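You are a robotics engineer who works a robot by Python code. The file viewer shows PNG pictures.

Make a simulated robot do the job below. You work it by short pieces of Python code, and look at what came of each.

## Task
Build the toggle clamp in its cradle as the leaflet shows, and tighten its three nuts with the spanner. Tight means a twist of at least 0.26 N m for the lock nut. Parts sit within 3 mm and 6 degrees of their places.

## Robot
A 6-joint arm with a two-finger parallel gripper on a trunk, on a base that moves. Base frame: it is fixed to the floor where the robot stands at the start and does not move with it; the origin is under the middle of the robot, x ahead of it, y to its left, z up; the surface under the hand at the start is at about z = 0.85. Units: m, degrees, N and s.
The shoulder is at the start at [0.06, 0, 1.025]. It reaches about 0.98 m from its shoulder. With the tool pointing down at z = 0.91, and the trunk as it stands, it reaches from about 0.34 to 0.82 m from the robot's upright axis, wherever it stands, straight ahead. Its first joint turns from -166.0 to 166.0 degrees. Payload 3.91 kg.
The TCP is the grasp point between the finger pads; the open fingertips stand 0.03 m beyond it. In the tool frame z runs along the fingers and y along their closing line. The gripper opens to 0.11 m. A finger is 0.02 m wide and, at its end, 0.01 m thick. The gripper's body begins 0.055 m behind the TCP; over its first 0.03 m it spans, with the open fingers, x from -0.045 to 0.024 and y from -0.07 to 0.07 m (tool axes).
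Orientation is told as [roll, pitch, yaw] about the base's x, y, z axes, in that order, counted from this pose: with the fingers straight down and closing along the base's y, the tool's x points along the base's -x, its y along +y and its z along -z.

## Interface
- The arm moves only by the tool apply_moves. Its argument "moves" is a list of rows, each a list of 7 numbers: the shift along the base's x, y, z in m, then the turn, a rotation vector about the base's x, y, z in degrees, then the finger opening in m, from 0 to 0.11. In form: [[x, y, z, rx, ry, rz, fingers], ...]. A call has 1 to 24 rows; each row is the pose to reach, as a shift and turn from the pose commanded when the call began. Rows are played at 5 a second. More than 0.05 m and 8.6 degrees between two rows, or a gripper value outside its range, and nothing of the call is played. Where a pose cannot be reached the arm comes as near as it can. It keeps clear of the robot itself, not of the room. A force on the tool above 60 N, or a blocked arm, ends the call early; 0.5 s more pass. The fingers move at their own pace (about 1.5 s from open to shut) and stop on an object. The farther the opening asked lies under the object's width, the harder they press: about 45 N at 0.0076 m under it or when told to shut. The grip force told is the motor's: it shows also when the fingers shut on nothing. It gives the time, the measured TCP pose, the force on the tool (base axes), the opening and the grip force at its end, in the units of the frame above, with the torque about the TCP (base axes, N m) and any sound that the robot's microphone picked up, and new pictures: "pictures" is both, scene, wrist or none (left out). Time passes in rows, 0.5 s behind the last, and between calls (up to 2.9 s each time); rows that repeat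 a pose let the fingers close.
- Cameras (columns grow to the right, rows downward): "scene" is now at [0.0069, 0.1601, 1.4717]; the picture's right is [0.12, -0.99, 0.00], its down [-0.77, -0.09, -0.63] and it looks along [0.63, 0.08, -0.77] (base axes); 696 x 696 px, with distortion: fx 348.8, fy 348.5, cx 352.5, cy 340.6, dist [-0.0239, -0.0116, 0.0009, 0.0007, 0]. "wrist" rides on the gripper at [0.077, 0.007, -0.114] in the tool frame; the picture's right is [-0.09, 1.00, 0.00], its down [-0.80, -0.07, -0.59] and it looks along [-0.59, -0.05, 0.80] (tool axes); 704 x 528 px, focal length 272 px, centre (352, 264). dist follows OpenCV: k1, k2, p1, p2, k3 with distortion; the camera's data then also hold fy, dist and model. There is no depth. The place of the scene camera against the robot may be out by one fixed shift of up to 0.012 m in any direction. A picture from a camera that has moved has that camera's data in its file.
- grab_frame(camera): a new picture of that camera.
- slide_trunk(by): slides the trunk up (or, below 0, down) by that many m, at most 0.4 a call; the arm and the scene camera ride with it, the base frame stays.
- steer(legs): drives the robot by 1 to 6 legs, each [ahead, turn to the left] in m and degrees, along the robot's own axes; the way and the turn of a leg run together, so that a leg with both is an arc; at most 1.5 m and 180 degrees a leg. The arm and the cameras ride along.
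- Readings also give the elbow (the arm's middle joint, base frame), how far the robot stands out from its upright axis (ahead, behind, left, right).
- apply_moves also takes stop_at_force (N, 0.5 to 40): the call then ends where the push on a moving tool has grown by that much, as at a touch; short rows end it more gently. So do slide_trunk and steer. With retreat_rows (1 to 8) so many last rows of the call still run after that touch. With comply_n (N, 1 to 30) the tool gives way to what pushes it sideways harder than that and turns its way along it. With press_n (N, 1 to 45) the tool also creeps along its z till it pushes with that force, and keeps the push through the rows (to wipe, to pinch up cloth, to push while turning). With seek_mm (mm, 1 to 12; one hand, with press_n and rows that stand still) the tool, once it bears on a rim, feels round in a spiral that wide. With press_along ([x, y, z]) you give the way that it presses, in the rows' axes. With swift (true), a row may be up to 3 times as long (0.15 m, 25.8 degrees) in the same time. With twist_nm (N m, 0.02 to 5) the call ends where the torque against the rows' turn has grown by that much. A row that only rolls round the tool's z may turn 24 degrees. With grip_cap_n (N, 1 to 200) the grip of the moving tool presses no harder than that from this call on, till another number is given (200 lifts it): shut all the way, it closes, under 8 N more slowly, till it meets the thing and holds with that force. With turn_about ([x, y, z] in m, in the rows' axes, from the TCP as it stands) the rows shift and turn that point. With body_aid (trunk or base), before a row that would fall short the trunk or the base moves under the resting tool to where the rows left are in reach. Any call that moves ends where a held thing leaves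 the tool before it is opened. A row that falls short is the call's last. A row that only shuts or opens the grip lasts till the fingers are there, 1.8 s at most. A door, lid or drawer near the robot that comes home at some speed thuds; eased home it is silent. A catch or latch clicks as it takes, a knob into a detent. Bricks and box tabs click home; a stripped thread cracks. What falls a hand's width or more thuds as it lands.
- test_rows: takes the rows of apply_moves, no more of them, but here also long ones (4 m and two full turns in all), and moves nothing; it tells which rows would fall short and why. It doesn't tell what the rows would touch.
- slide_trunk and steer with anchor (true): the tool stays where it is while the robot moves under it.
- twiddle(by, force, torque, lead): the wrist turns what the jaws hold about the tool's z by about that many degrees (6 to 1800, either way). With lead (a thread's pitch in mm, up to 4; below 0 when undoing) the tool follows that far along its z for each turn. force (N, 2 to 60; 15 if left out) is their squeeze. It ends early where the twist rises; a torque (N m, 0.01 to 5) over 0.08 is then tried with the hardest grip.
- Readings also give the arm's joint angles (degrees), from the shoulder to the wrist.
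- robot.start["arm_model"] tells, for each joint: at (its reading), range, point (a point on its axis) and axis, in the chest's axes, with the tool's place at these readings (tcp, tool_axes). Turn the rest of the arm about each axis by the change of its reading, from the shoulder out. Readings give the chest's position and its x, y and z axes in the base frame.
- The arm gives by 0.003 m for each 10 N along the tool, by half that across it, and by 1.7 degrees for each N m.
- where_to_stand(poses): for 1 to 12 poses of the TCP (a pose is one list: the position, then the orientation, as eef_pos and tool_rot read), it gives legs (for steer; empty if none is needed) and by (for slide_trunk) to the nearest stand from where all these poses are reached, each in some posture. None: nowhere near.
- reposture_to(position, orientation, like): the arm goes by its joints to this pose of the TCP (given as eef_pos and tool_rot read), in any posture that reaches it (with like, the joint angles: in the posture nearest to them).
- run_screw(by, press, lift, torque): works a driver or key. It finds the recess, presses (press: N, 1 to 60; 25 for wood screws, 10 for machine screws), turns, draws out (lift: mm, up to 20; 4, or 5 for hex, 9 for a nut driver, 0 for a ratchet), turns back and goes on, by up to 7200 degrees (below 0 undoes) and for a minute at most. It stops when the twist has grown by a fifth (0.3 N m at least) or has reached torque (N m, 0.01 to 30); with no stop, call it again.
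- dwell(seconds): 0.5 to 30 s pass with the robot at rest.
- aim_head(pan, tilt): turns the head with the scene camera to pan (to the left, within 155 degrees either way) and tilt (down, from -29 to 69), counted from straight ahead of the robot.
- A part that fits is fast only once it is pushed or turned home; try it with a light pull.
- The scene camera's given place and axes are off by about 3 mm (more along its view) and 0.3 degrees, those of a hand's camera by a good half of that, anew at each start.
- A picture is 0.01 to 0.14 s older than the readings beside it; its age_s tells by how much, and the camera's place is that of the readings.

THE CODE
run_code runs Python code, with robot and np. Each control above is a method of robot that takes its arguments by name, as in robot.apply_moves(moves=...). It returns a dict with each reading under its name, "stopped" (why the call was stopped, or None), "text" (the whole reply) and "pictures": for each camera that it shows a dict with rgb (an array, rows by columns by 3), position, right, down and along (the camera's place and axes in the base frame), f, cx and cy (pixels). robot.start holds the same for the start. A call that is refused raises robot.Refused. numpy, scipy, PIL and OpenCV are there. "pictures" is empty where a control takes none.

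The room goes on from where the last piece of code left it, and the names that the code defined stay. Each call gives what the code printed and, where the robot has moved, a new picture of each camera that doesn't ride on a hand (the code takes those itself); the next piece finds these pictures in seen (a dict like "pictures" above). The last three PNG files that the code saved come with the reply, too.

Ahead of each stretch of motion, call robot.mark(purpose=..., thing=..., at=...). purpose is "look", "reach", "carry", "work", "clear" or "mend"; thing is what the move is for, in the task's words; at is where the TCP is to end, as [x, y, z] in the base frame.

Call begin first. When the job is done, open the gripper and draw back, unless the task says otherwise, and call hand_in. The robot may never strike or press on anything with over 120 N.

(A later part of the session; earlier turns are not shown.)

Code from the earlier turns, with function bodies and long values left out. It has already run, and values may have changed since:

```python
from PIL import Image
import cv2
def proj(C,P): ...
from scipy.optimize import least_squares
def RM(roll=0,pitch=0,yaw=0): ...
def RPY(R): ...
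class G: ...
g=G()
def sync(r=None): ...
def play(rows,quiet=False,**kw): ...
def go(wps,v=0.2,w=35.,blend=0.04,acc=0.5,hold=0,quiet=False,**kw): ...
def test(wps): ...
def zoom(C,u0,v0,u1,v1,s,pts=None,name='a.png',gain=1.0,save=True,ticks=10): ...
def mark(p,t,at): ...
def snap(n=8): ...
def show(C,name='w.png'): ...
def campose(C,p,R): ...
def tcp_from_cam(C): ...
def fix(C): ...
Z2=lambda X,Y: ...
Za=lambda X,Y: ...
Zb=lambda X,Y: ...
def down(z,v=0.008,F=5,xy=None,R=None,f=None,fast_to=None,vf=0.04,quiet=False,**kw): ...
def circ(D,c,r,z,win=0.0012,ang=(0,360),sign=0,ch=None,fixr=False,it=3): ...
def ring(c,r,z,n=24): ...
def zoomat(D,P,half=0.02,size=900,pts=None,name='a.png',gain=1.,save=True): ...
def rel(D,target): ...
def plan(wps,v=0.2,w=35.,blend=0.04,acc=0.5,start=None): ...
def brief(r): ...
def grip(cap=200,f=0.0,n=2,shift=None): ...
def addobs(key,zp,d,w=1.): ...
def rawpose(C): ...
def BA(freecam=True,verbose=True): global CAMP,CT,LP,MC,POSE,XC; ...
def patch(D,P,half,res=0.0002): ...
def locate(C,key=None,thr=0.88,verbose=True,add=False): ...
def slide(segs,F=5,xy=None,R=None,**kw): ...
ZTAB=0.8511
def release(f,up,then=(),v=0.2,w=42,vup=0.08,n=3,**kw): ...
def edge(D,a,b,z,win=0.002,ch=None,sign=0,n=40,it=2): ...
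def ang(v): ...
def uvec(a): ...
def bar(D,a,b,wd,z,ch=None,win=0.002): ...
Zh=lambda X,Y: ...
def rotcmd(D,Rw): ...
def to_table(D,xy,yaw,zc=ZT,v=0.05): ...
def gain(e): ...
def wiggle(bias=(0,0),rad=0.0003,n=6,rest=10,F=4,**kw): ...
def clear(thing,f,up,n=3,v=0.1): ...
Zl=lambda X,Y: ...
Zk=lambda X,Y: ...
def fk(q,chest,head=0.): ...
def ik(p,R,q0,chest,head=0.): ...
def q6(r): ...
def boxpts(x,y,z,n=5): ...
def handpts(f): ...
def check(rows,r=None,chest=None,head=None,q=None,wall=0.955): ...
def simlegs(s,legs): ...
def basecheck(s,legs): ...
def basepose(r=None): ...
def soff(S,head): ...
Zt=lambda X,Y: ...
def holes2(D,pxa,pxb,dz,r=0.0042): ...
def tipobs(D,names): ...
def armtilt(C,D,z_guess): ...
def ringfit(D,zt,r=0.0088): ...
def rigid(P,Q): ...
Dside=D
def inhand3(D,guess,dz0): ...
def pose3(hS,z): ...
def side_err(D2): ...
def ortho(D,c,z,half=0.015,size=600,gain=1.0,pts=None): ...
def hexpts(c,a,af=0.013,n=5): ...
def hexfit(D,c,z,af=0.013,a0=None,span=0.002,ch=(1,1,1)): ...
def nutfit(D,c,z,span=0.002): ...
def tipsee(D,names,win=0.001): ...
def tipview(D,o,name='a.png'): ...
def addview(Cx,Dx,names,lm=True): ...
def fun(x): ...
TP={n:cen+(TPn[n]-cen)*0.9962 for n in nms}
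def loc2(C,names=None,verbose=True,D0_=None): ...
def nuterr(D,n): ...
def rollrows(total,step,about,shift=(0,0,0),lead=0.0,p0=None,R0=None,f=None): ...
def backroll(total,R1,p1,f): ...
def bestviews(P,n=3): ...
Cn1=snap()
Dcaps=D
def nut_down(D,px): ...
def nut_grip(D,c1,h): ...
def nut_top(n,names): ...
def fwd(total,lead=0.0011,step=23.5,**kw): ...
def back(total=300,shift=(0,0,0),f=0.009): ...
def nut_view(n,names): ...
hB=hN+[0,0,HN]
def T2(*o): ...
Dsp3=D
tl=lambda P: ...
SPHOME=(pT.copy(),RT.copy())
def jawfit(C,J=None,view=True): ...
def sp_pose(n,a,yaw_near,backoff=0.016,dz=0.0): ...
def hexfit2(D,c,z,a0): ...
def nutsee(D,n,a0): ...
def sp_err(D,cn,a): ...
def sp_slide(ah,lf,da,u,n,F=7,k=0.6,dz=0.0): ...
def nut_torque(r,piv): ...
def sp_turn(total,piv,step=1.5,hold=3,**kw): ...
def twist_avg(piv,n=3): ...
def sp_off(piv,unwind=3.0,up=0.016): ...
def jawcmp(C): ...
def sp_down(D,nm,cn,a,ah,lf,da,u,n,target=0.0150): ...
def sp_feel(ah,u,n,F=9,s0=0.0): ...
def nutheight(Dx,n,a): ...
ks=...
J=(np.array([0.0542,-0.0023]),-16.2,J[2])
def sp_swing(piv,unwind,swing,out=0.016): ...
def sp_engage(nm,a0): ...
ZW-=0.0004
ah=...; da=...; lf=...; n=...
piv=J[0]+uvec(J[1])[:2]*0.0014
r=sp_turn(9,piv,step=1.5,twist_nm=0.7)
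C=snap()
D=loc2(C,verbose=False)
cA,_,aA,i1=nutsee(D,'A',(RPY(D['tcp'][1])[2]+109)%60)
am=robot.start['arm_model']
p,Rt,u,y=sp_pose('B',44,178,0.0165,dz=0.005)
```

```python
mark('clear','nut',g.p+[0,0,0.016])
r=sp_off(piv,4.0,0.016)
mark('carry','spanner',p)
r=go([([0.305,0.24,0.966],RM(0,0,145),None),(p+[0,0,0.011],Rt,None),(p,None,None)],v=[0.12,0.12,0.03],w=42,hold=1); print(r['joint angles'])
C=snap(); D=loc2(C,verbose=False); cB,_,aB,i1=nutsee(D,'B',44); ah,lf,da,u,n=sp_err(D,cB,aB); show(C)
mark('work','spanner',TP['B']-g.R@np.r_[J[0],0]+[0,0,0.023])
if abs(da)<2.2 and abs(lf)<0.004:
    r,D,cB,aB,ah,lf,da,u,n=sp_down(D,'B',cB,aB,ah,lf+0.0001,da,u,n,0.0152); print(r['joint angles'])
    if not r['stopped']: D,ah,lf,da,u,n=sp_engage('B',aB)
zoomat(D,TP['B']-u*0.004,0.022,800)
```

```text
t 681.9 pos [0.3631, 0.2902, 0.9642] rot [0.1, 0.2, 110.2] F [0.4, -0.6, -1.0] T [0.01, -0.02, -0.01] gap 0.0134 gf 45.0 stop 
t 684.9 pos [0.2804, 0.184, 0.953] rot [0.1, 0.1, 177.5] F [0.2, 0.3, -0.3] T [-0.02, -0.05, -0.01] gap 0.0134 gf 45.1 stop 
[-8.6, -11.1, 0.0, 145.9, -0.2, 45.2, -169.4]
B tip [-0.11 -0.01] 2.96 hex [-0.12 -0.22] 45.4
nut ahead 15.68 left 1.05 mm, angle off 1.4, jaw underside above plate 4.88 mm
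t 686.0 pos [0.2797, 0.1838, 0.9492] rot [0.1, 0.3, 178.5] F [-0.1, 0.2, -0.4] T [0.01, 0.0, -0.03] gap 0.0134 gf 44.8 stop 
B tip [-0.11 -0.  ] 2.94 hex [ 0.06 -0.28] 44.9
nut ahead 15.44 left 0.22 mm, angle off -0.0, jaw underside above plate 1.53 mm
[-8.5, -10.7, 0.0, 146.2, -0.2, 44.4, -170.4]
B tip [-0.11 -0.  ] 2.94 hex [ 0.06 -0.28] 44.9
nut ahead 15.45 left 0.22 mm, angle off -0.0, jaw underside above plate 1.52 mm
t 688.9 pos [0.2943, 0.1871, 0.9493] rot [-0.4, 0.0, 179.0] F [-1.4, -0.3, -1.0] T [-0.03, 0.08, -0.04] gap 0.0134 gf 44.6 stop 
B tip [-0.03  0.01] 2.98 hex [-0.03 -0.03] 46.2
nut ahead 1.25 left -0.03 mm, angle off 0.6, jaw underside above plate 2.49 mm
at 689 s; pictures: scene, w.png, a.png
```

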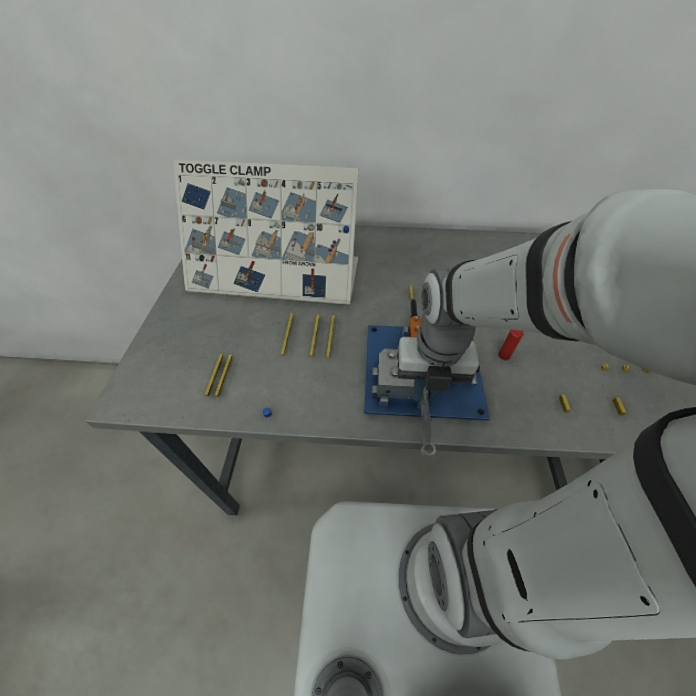

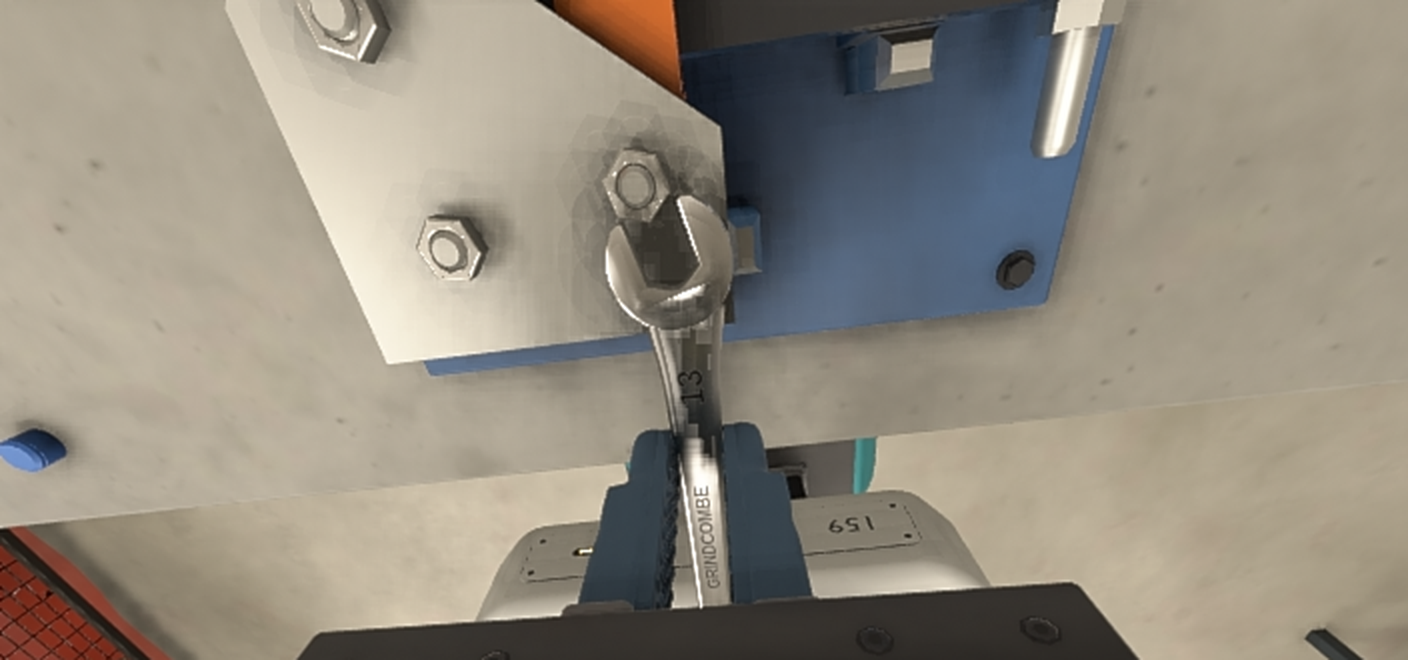

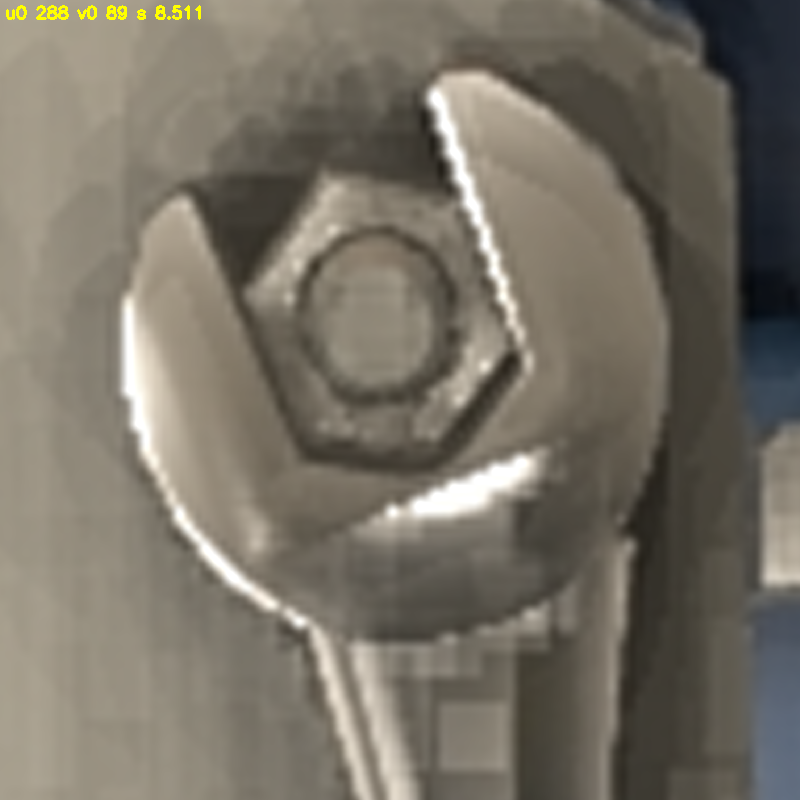

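```python
piv=J[0]+uvec(J[1])[:2]*0.0012
mark('work','nut',TP['B']-RM(0,0,174)@np.r_[piv,0]+[0,0,0.023])
r=sp_turn(5,piv,step=1.25,twist_nm=0.7)
if not r['stopped']: twist_avg(piv,2)
print([k for k in g.last if k not in ks and k!='pictures'])
C=snap(); D=loc2(C,verbose=False); cB,_,aB,i1=nutsee(D,'B',44); sp_err(D,cB,aB); zoomat(D,TP['B'],0.02,700)
```

```text
turned 4.5 yaw 174.5 twist 0.568 F [-1.88, -5.66, -1.51] T [-0.11, 0.09, 0.25] gap 0.0134  []
twist [0.568 0.53  0.513] mean 0.537
[]
B tip [-0.04  0.01] 2.96 hex [-0.01 -0.06] 43.9
nut ahead 1.26 left 0.21 mm, angle off 2.7, jaw underside above plate 2.31 mm
at 692 s; pictures: scene, a.png
```

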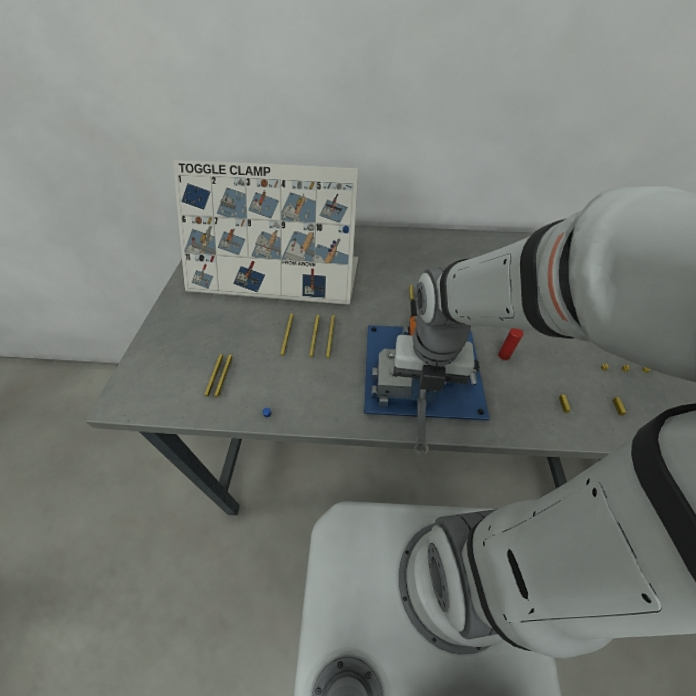

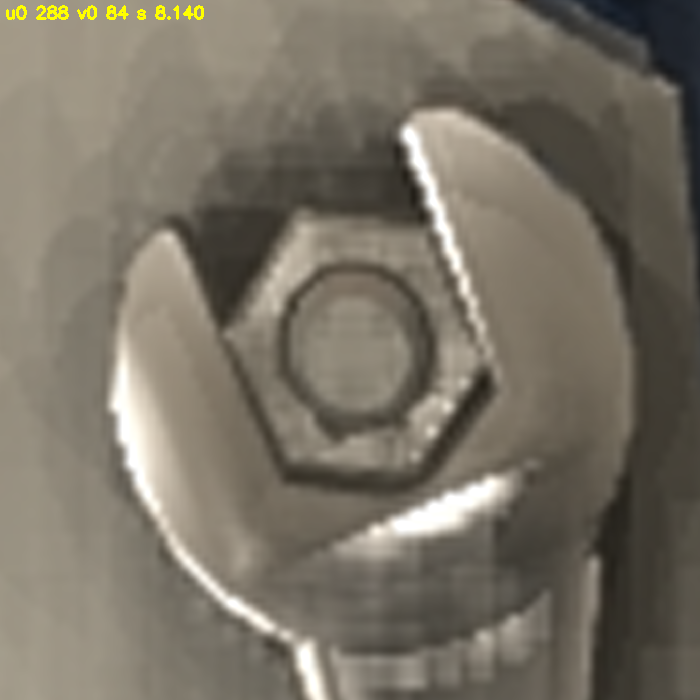

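```python
mark('clear','nut',g.p+[0,0,0.016])
r=sp_off(piv,3.5,0.016)
ph,Rh=SPHOME
path=[([0.36,0.30,0.985],RM(0,0,135),None),(ph+[-0.01,-0.02,0.075],Rh,None),(ph+[0,0,0.005],None,None)]
rows=plan(path,v=[0.2,0.22,0.1],w=42); check(rows)
mark('carry','spanner',ph)
r=play(rows+[rows[-1]])
C=snap(); D=fix(C); print((D['tcp'][0]-ph)*1000); show(C)
r=slide([(rel(D,ph)[2]-0.004,0.008)],F=2.5)
```

```text
t 693.6 pos [0.2946, 0.1886, 0.9655] rot [-0.2, 0.2, 177.5] F [0.7, 0.8, -0.1] T [-0.01, 0.01, -0.01] gap 0.0134 gf 45.1 stop 
{'-ikerr': (-0.0, 16), 'elbow': (91.331, 16), '-elbow': (-142.368, 0), 'upper': (0.462, 16), 'wall': (0.4, 16), 'fore': (0.175, 16), 'wrist': (0.132, 16), 'fing': (0.099, 16), 'body': (0.088, 16), 'z body': (0.095, 16), 'cam': (0.151, 16), 'z cam': (0.145, 16)} q [-40.  36.  91.  -3.  54. -49.]
t 697.4 pos [0.4856, 0.5061, 0.8917] rot [-0.2, 3.2, 89.6] F [-0.4, -0.7, -0.1] T [-0.02, -0.01, 0.0] gap 0.0134 gf 45.3 stop 
[ 0.84428629 -0.83291592  5.24646902]
t 699.1 pos [0.4877, 0.5069, 0.8878] rot [-0.2, 2.8, 89.6] F [-0.4, -0.3, 0.4] T [0.09, 0.0, 0.02] gap 0.0134 gf 44.7 stop stopped in row 6: the force on the tool changed by as much as was aske
at 699 s; pictures: scene, w.png
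```

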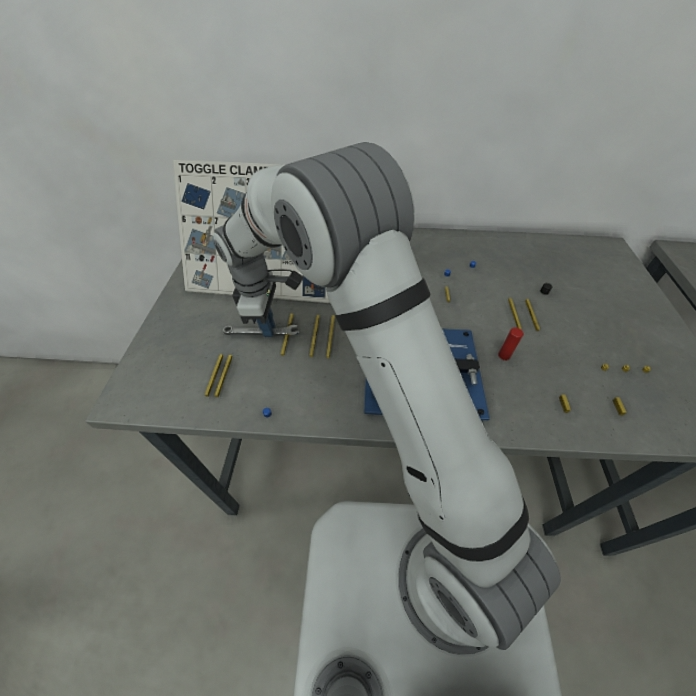

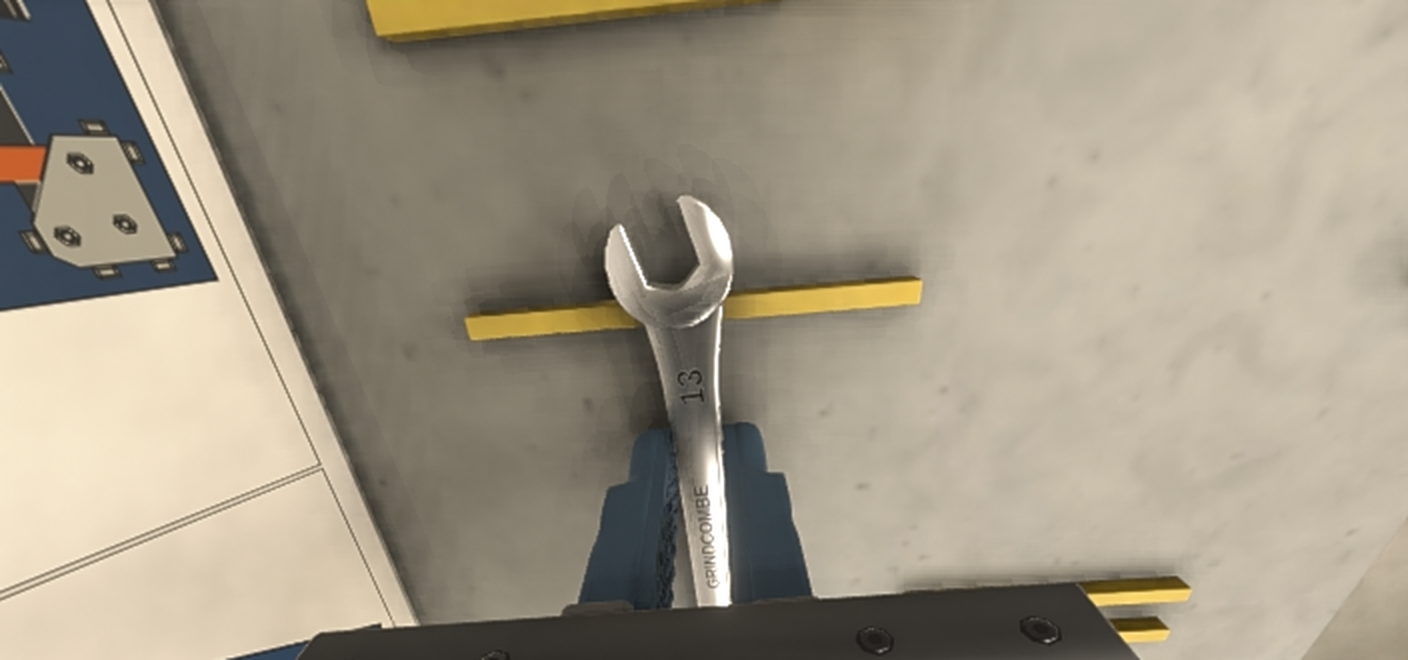

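```python
Dn1=loc2(Cn1,verbose=False)
i1=zoom(Dside,35,25,105,90,8,save=False,ticks=5); i2=zoom(Dcaps,115,205,260,290,6,save=False,ticks=5); i3=zoom(Dn1,0,60,65,115,8,save=False,ticks=5); i4=zoom(Dsp3,645,100,704,160,8,save=False,ticks=5)
def pad(im,h,w): o=np.zeros((h,w,3),np.uint8); o[:im.shape[0],:im.shape[1]]=im; return o
Image.fromarray(np.vstack([np.hstack([pad(i1,520,600),pad(i2,520,900)]),np.hstack([pad(i3,480,600),pad(i4,480,900)])])).save('a.png')
```

```text
at 699 s; pictures: a.png
```

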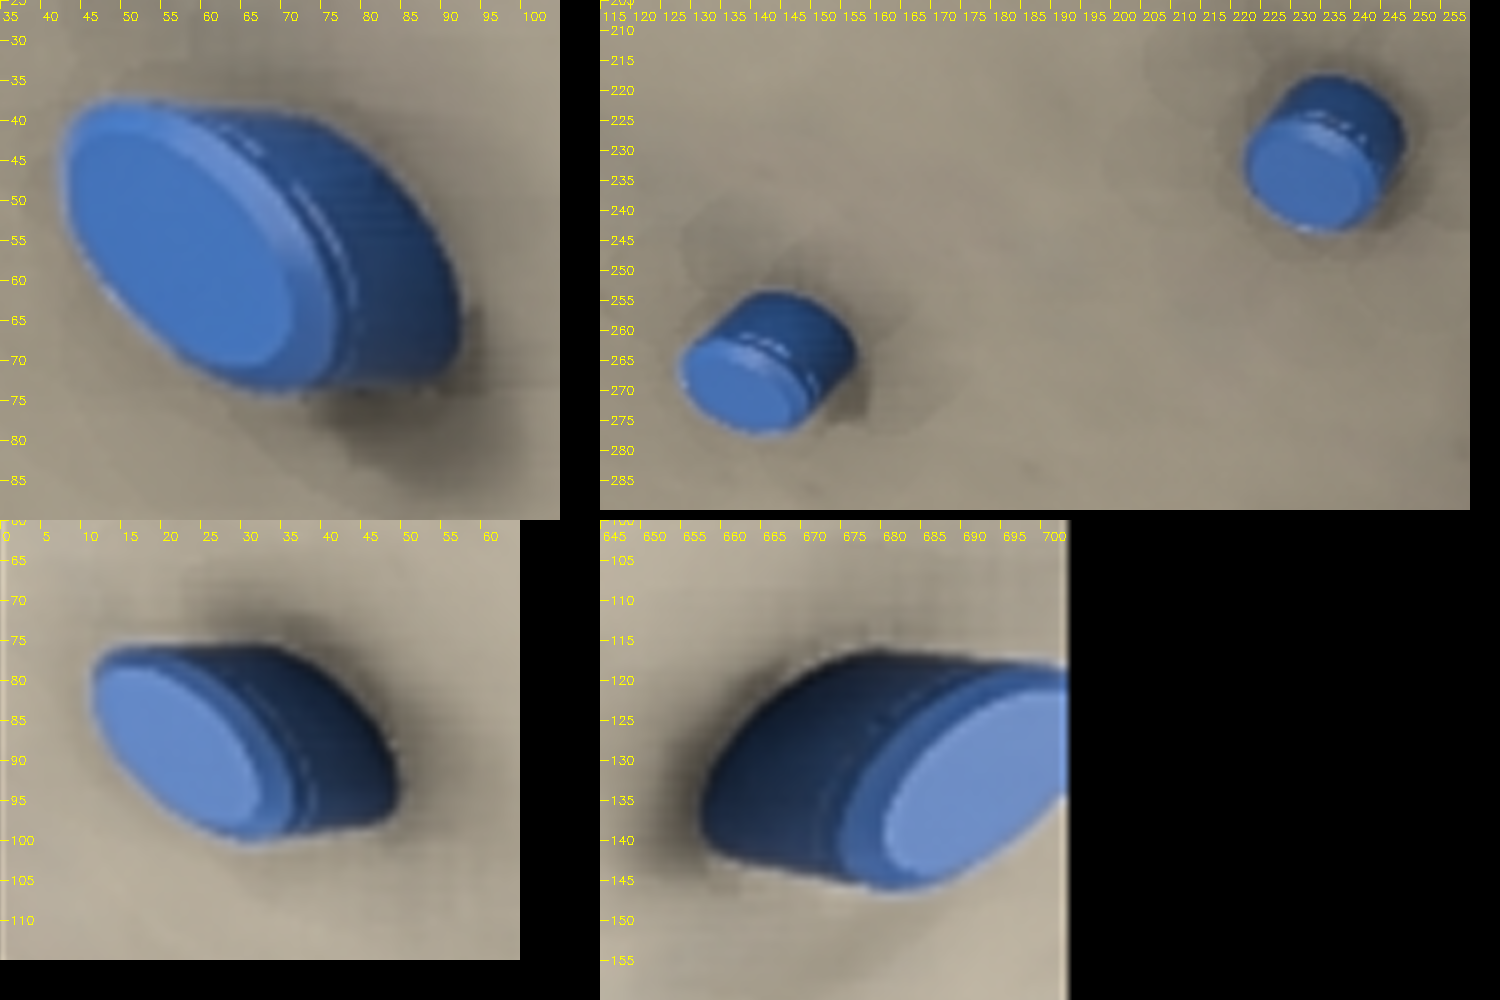

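```python
def outline(D,P,half,fn,thr=None,up=6):
    u,v=proj(D,P)[0]; d=(np.array(P)-D['position'])@D['along']; h=int(half*D['f']/d*1.5)+2; u0,v0=int(u-h),int(v-h)
    Mx=np.array([[up,0,-up*u0],[0,up,-up*v0]],float); im=cv2.warpAffine(D['rgb'].astype(np.float32),Mx,(2*h*up,2*h*up),flags=cv2.INTER_CUBIC)
    m=(fn(im)>thr).astype(np.uint8); n_,lab=cv2.connectedComponents(m); k=lab[h*up,h*up]
    if k==0: k=np.bincount(lab[lab>0]).argmax()
    ys,xs=np.nonzero(lab==k); pts=cv2.convexHull(np.c_[xs,ys].astype(np.float32))[:,0]
    return pts/up+[u0,v0]
TH=np.radians(np.arange(0,360,10)); NN=np.c_[np.cos(TH),np.sin(TH)]
def revpts(c,ax,prof,n=72):
    ax=np.array(ax,float); e1=np.cross(ax,[0.3,0.5,0.81]); e1/=np.linalg.norm(e1); e2=np.cross(ax,e1); a=np.linspace(0,2*np.pi,n,endpoint=False)
    return np.vstack([c+ax*z+r*(np.cos(a)[:,None]*e1+np.sin(a)[:,None]*e2) for r,z in prof])
def sup(p): return (p@NN.T).max(0)
blue=lambda im:(im[...,2]-im[...,0])/(im.sum(2)+30)
capprof=lambda R_,H_,ch:[(R_,0),(R_,H_-ch),(R_-ch,H_)]
Ob=[(Dside,2,outline(Dside,[0.7516,0.002,0.857],0.014,blue,0.09)),(Dcaps,2,outline(Dcaps,[0.7516,0.002,0.857],0.014,blue,0.09)),(Dcaps,1,outline(Dcaps,[0.7085,0.0755,0.857],0.014,blue,0.09)),(Dn1,0,outline(Dn1,[0.29,0.472,0.857],0.014,blue,0.09))]
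c0=[[0.29,0.472],[0.7085,0.0755],[0.7516,0.002]]
def f(x): return np.concatenate([sup(proj(Dx,revpts(np.r_[x[3+2*k:5+2*k],ZTAB],[0,0,1],capprof(*x[:3]))))-sup(o) for k,(Dx,i,o) in enumerate(Ob)])
s=least_squares(f,np.r_[0.008,0.012,0.001,np.concatenate([c0[i] for _,i,_ in Ob])],x_scale=1e-3,loss='soft_l1',f_scale=0.3); print((s.x[:3]*1000).round(2),s.x[3:].reshape(-1,2).round(4),np.abs(s.fun).mean())
CAPD=s.x[:3].copy(); CAPS=[s.x[9:11],s.x[7:9],s.x[3:5]]
```

```text
[ 7.29 12.66  1.75] [[0.7538 0.0029]
 [0.755  0.0021]
 [0.7142 0.0768]
 [0.2836 0.471 ]] 0.210523973028914
at 699 s; pictures: none, as the robot has not moved
```

```python
mark('clear','spanner',g.p+[0,0,0.035]); p=g.p.copy()
r=play([(p,g.R,0.03)]*2+plan([(p-g.R[:,2]*0.035,None,None)],v=0.1,start=(p,g.R,0.03),acc=0.3),quiet=True)
Cx=snap(); show(Cx,'w0.png')
mark('reach','cap',[*CAPS[0],0.912])
r=go([([0.40,0.49,0.945],RM(0,0,72),None),([CAPS[0][0]+0.015,CAPS[0][1],0.935],RM(0,0,50),None),([*CAPS[0],0.912],None,None)],v=[0.2,0.2,0.1],w=42,hold=1)
sync(); C=snap(); D=fix(C); show(C)
def capfit(D,c,zb,valid=None,free=False):
    o=sup(outline(D,[c[0],c[1],zb+0.007],0.012,blue2,0.135)); valid=np.ones(len(TH),bool) if valid is None else valid
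    f=lambda x:(sup(proj(D,revpts(np.r_[x[:2],zb],[0,0,1],capprof(*(x[2:] if free else CAPD)))))-o)[valid]
    s=least_squares(f,np.r_[c[:2],CAPD] if free else np.array(c[:2]),x_scale=1e-3,loss='soft_l1',f_scale=0.3); return s.x,np.abs(s.fun).mean()
blue2=lambda im:(2*im[...,2]-im[...,0]-im[...,1])/(im.sum(2)+30)/1.3
x,q=capfit(D,CAPS[0],ZTAB,free=True); print(x,q)
zoomat(D,[*x[:2],ZTAB+0.006],0.02,700,pts=revpts(np.r_[x[:2],ZTAB],[0,0,1],capprof(*x[2:]),20))
```

```text
t 703.2 pos [0.2827, 0.4709, 0.912] rot [-0.2, 0.0, 50.1] F [-0.2, -0.9, 0.7] T [0.02, -0.02, -0.02] gap 0.0304 gf 0.1 stop 
[2.84871346e-01 4.72601958e-01 7.32318490e-03 1.04608556e-02
 1.17567342e-04] 0.18282320922641893
at 703 s; pictures: scene, w0.png, w.png, a.png
```

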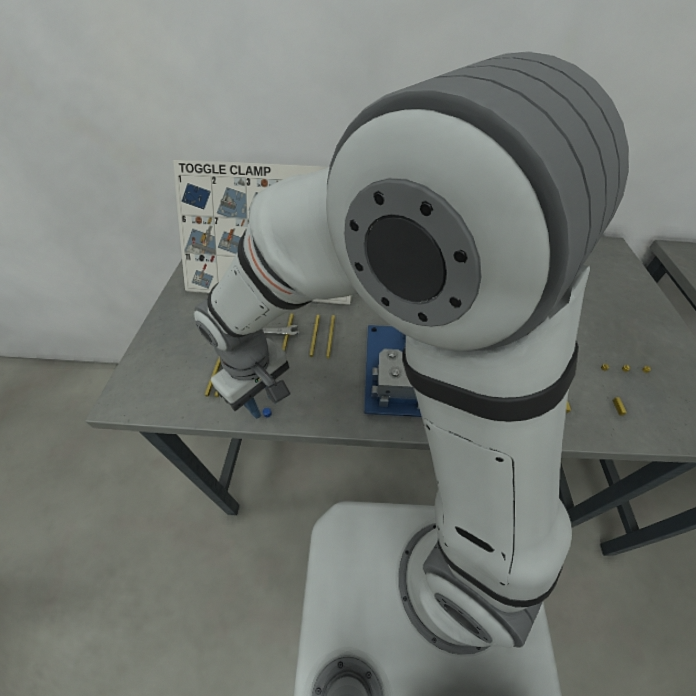

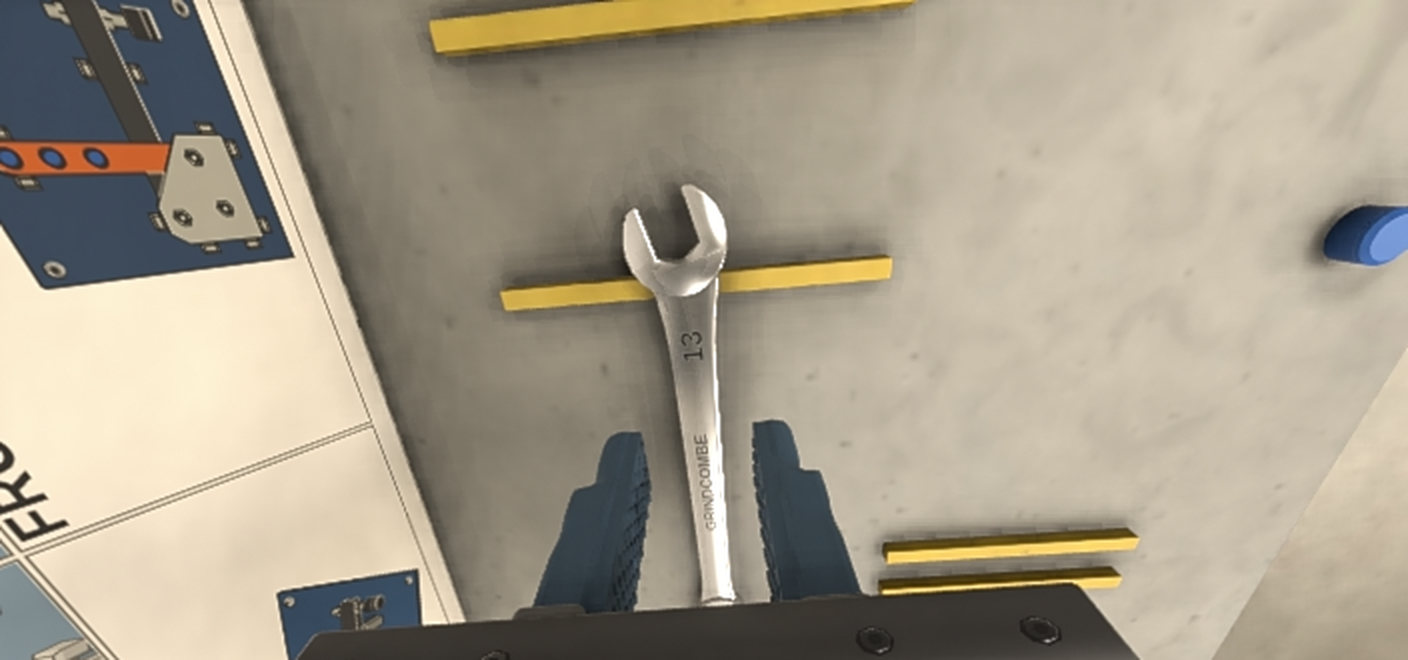

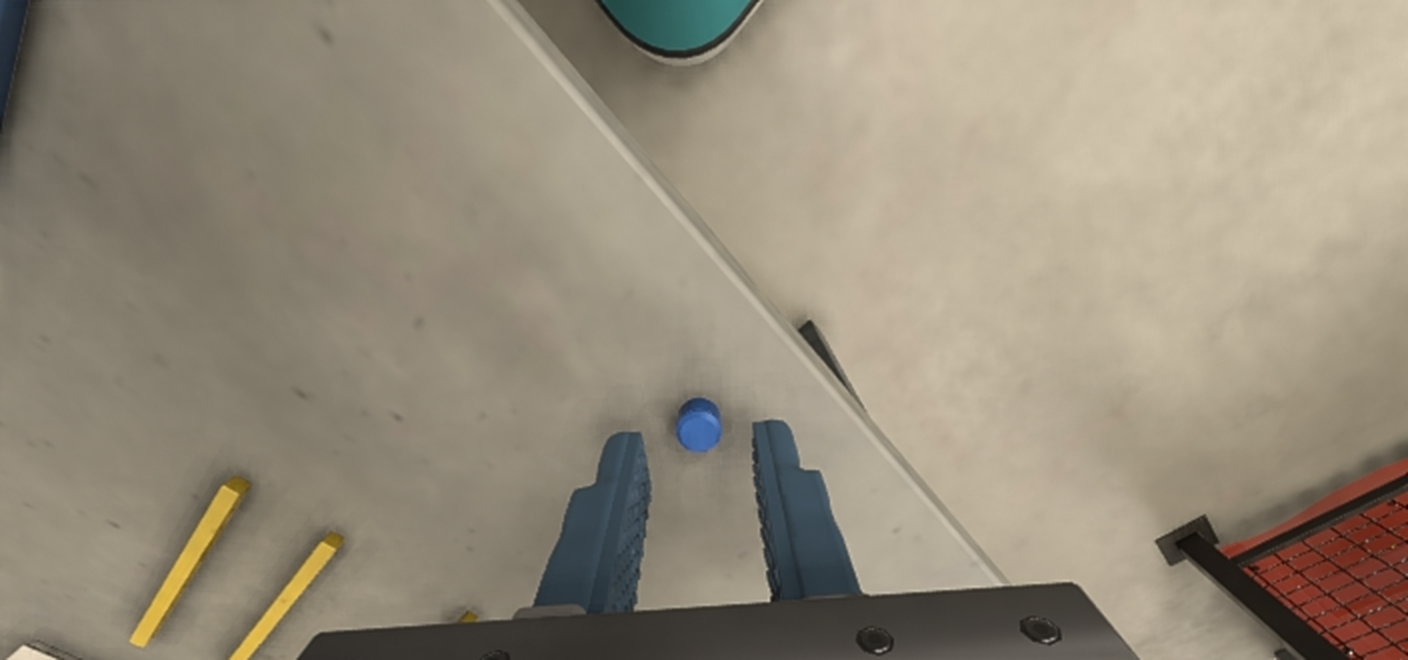

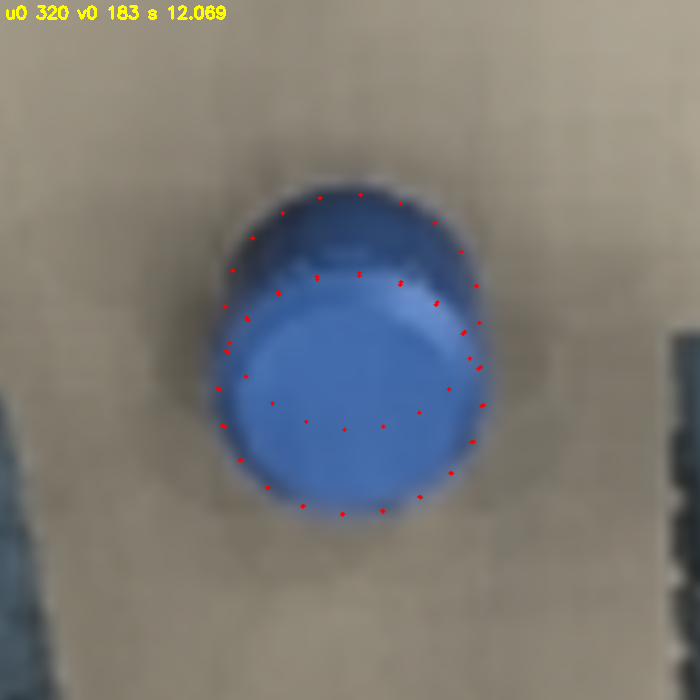

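```python
RC=0.0074
def capfoot(D,c,zb,win=0.0015,span=60):
    a0=ang(D['position'][:2]-np.array(c[:2]))
    c1,_,q=circ(D,c,RC,zb,win=win,ang=(a0-span,a0+span),ch=(1,1,0.3),sign=1,fixr=True); return c1,q
c1,q=capfoot(D,x[:2],ZTAB); print(c1,q,(c1-x[:2])*1000)
a0=ang(D['position'][:2]-c1); print(circ(D,c1,RC,ZTAB,win=0.0008,ang=(a0-88,a0+88),ch=(1,1,0.3),sign=1))
tg=rel(D,[*c1,0.883]); mark('reach','cap',[*c1,0.883])
r=go([(tg,None,None)],v=0.05,acc=0.3,hold=1)
C=snap(); D=fix(C); pT,RT=D['tcp']; c1,q=capfoot(D,c1,ZTAB); print(pT,RT.T@(np.r_[c1,ZTAB]-pT)*1000)
zoomat(D,[*c1,ZTAB+0.006],0.03,700,pts=revpts(np.r_[c1,ZTAB],[0,0,1],capprof(RC,0.012,0.0015),20))
```

```text
[0.28466131 0.47231316] 0.019691598810413696 [-0.21003836 -0.28879552]
(array([0.28462154, 0.47223569]), np.float64(0.0073306330883323645), 0.03624657591719026)
t 704.6 pos [0.2843, 0.4723, 0.8831] rot [-0.1, 0.1, 50.1] F [-0.2, 0.4, 0.6] T [-0.03, 0.02, 0.02] gap 0.0304 gf 0.0 stop 
[0.2845614  0.47243102 0.88304603] [-0.68806431 -0.66344687 31.94591356]
at 705 s; pictures: scene, a.png
```

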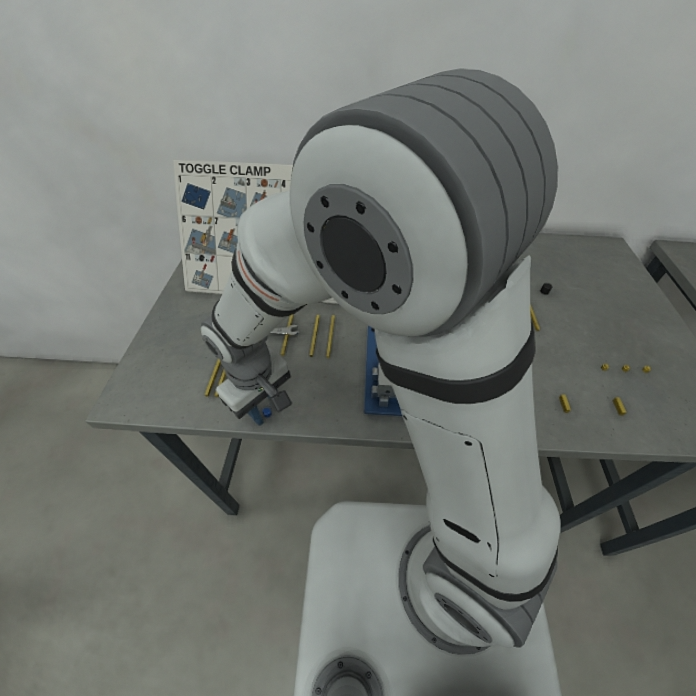

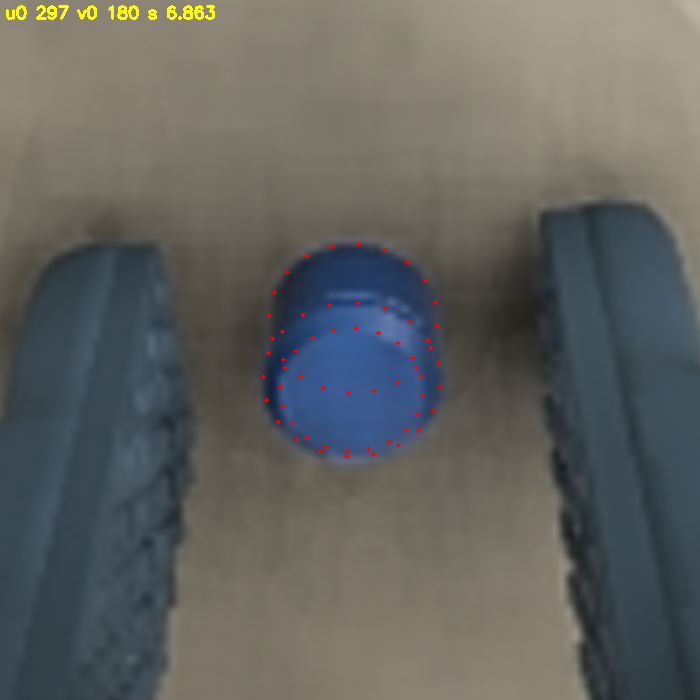

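```python
def cap_grip(D,c1):
    pT,RT=D['tcp']; h=RT.T@(np.r_[c1,ZTAB]-pT)
    r=grip(200,0.0,2,RT@np.array([0,h[1]*0.5,0])); assert 0.011<r['finger_gap']<0.0155
    C=snap(); D=fix(C); pT,RT=D['tcp']; c1,q=capfoot(D,c1-RT[:2,1]*h[1]*0.5,ZTAB,span=45); hB=RT.T@(np.r_[c1,ZTAB]-pT); print('foot in tool',(hB*1000).round(2),round(q,3)); return hB
def caperr(D,n):
    pT,RT=D['tcp']; bot=pT+RT@hB; e=TP[n][:2]-bot[:2]; print('err',(e*1000).round(2),'foot above tip %.2f, above plate %.2f'%((bot[2]-TP[n][2])*1000,(bot[2]-0.912)*1000)); return e,bot[2]-TP[n][2]
hB=cap_grip(D,c1)
Rt=RM(0,0,-1); tg=TP['P3']-Rt@hB+[0,0,0.006]
mark('carry','cap',tg-[0,0,0.015])
r=go([(g.p+[0.01,-0.015,0.075],None,None),([tg[0]-0.02,tg[1]+0.03,0.982],Rt,None),(tg,None,None)],v=[0.15,0.23,0.08],w=42,hold=2)
C=snap(); D=loc2(C,['A','B','C','P1','P2']); e,dzz=caperr(D,'P3'); show(C)
```

```text
t 705.6 pos [0.2844, 0.4722, 0.883] rot [-0.1, 0.1, 50.1] F [-0.7, 0.7, -1.0] T [0.0, -0.01, -0.01] gap 0.0134 gf 44.9 stop 
foot in tool [-3.400e-01  1.000e-02  3.206e+01] 0.052
t 709.1 pos [0.4831, 0.1873, 0.96] rot [0.3, -0.1, -1.0] F [-0.8, -0.1, 0.3] T [-0.03, 0.0, -0.03] gap 0.0134 gf 44.9 stop 
    mean force: [-0.13, -0.06, -0.25]
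loc2 ['P1', 'P2'] res px [0.08 0.1 ] shift [ 0.06 -0.49  0.84] tcp [0.48316 0.18633 0.96046] [ 0.35 -0.01 -1.09]
err [ 1.48 -1.05] foot above tip 7.25, above plate 16.40
at 709 s; pictures: scene, w.png
```

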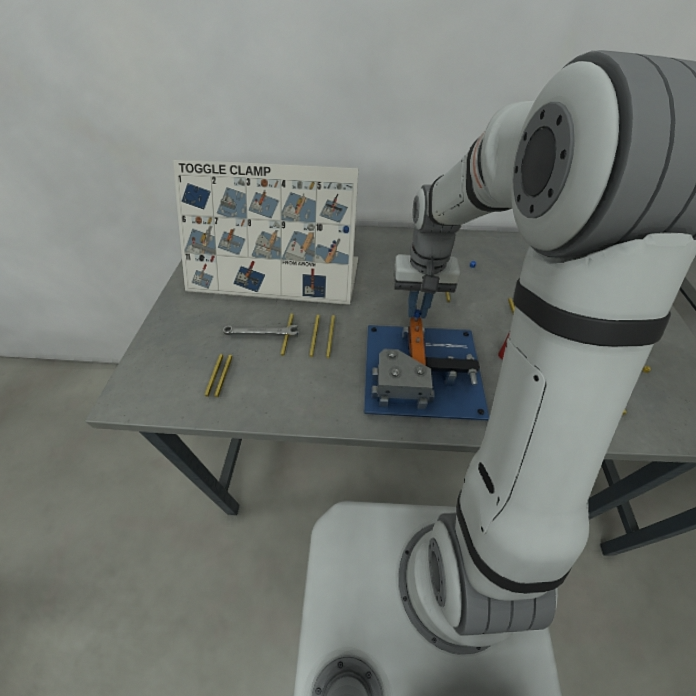

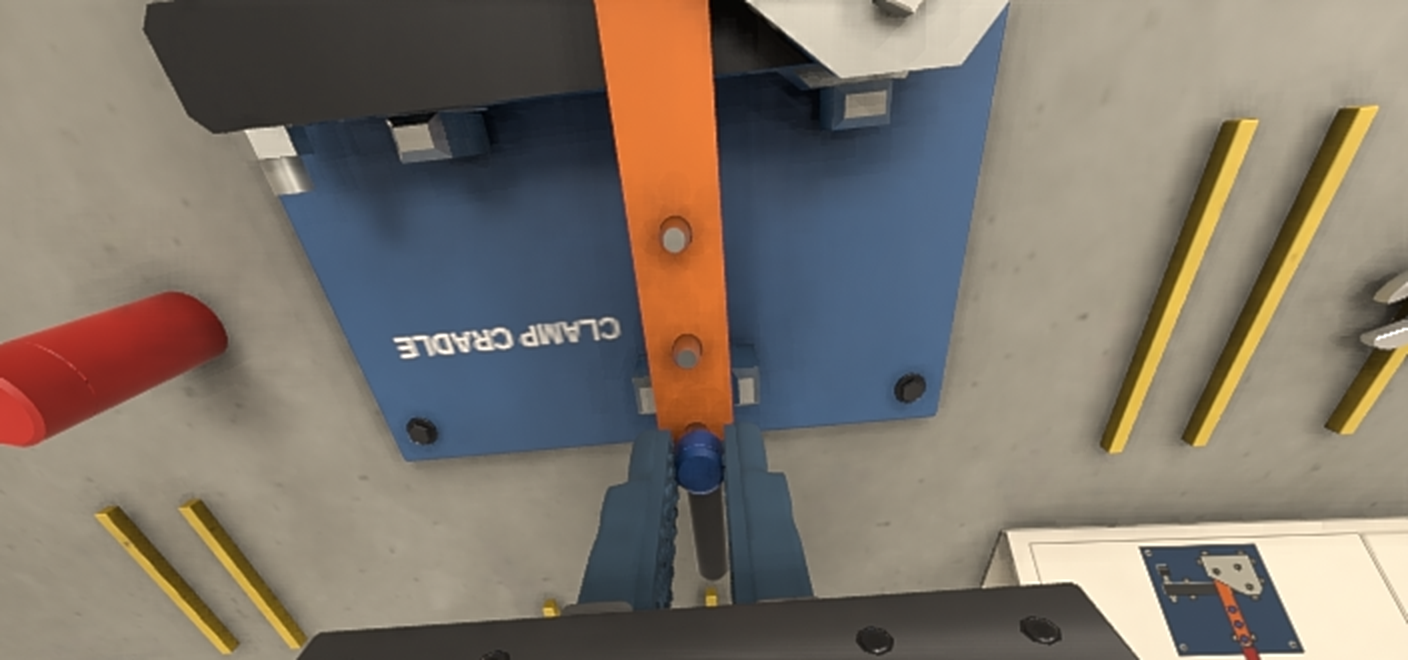

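```python
import inspect
print(g.p, RPY(g.R), g.f, hB)
```

```text
[0.48465159 0.18546761 0.9592155 ] [ 0.  0. -1.] 0.0 [-3.41947462e-04  9.95399475e-06  3.20583797e-02]
at 709 s; pictures: none, as the robot has not moved
```

```python
C=snap(); D=loc2(C); e,dzz=caperr(D,'P3'); print(gain(e))
show(C)
```

```text
loc2 ['P1', 'P2'] res px [0.08 0.1 ] shift [ 0.07 -0.49  0.82] tcp [0.48317 0.18632 0.96044] [ 0.35 -0.01 -1.1 ]
err [ 1.48 -1.05] foot above tip 7.22, above plate 16.38
[ 0.00101797 -0.00072081]
at 709 s; pictures: w.png
```

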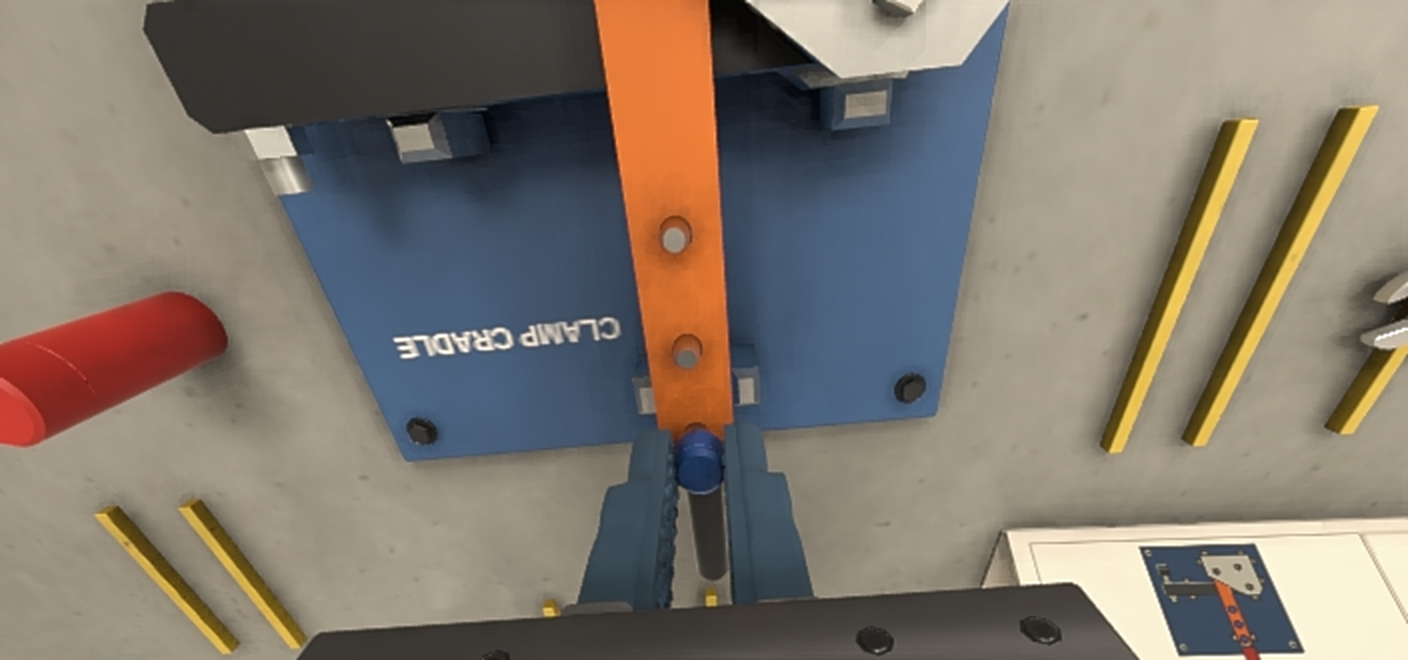

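```python
mark('carry','blue cap',[*TP['P3'][:2],0.944])
d=gain(e)*[1,0.85]
r=go([(g.p+np.r_[d,-0.005],None,None)],v=0.02,acc=0.2)
C=snap(); D=loc2(C); e,dzz=caperr(D,'P3')
zoomat(D,TP['P3'],0.025,800)
```

```text
t 710.1 pos [0.4854, 0.1854, 0.9532] rot [0.3, -0.1, -1.0] F [-0.4, -0.8, 0.5] T [0.01, 0.0, -0.01] gap 0.0134 gf 45.0 stop 
loc2 ['P1', 'P2', 'P3'] res px [0.04 0.49 1.41] shift [-0.43  0.61  2.27] tcp [0.48492 0.18548 0.95527] [ 0.31 -0.07 -0.99]
err [-0.31 -0.19] foot above tip 2.05, above plate 11.21
at 710 s; pictures: scene, a.png
```

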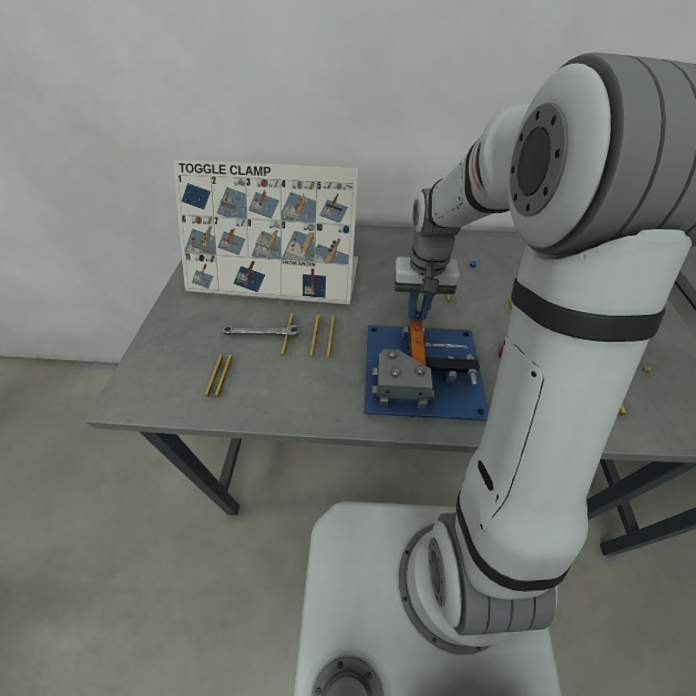

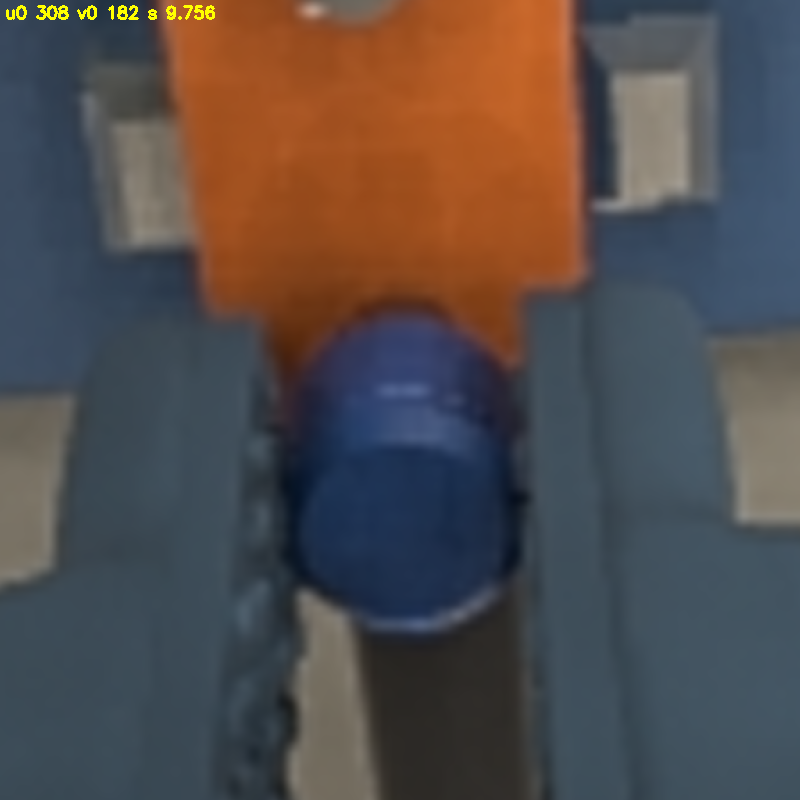

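```python
D=loc2(C,['P1','P2']); e,dzz=caperr(D,'P3')
if np.linalg.norm(e)<0.001:
    mark('work','blue cap',[*TP['P3'][:2],0.944])
    z0=g.p[2]
    r=slide([(z0-dzz-0.011,0.007)],F=6,xy=g.p[:2]+e*0.5)
    C=snap(); D=loc2(C,['P1','P2']); e,dzz=caperr(D,'P3')
    zoomat(D,TP['P3'],0.025,800)
```

```text
loc2 ['P1', 'P2'] res px [0.04 0.05] shift [-0.19  0.47  0.74] tcp [0.48517 0.18534 0.95373] [ 0.31 -0.06 -1.03]
err [-0.56 -0.05] foot above tip 0.52, above plate 9.68
t 712.7 pos [0.4847, 0.1847, 0.9455] rot [0.3, -0.1, -1.0] F [0.2, 0.0, 0.7] T [-0.01, 0.02, -0.01] gap 0.0134 gf 45.1 stop stopped in row 9: the force on the tool changed by as much as was aske
loc2 ['P1', 'P2'] res px [0.03 0.04] shift [-0.08 -0.35  0.65] tcp [0.48458 0.1849  0.94628] [ 0.3  -0.08 -1.01]
err [0.03 0.4 ] foot above tip -6.93, above plate 2.23
at 713 s; pictures: scene, a.png
```

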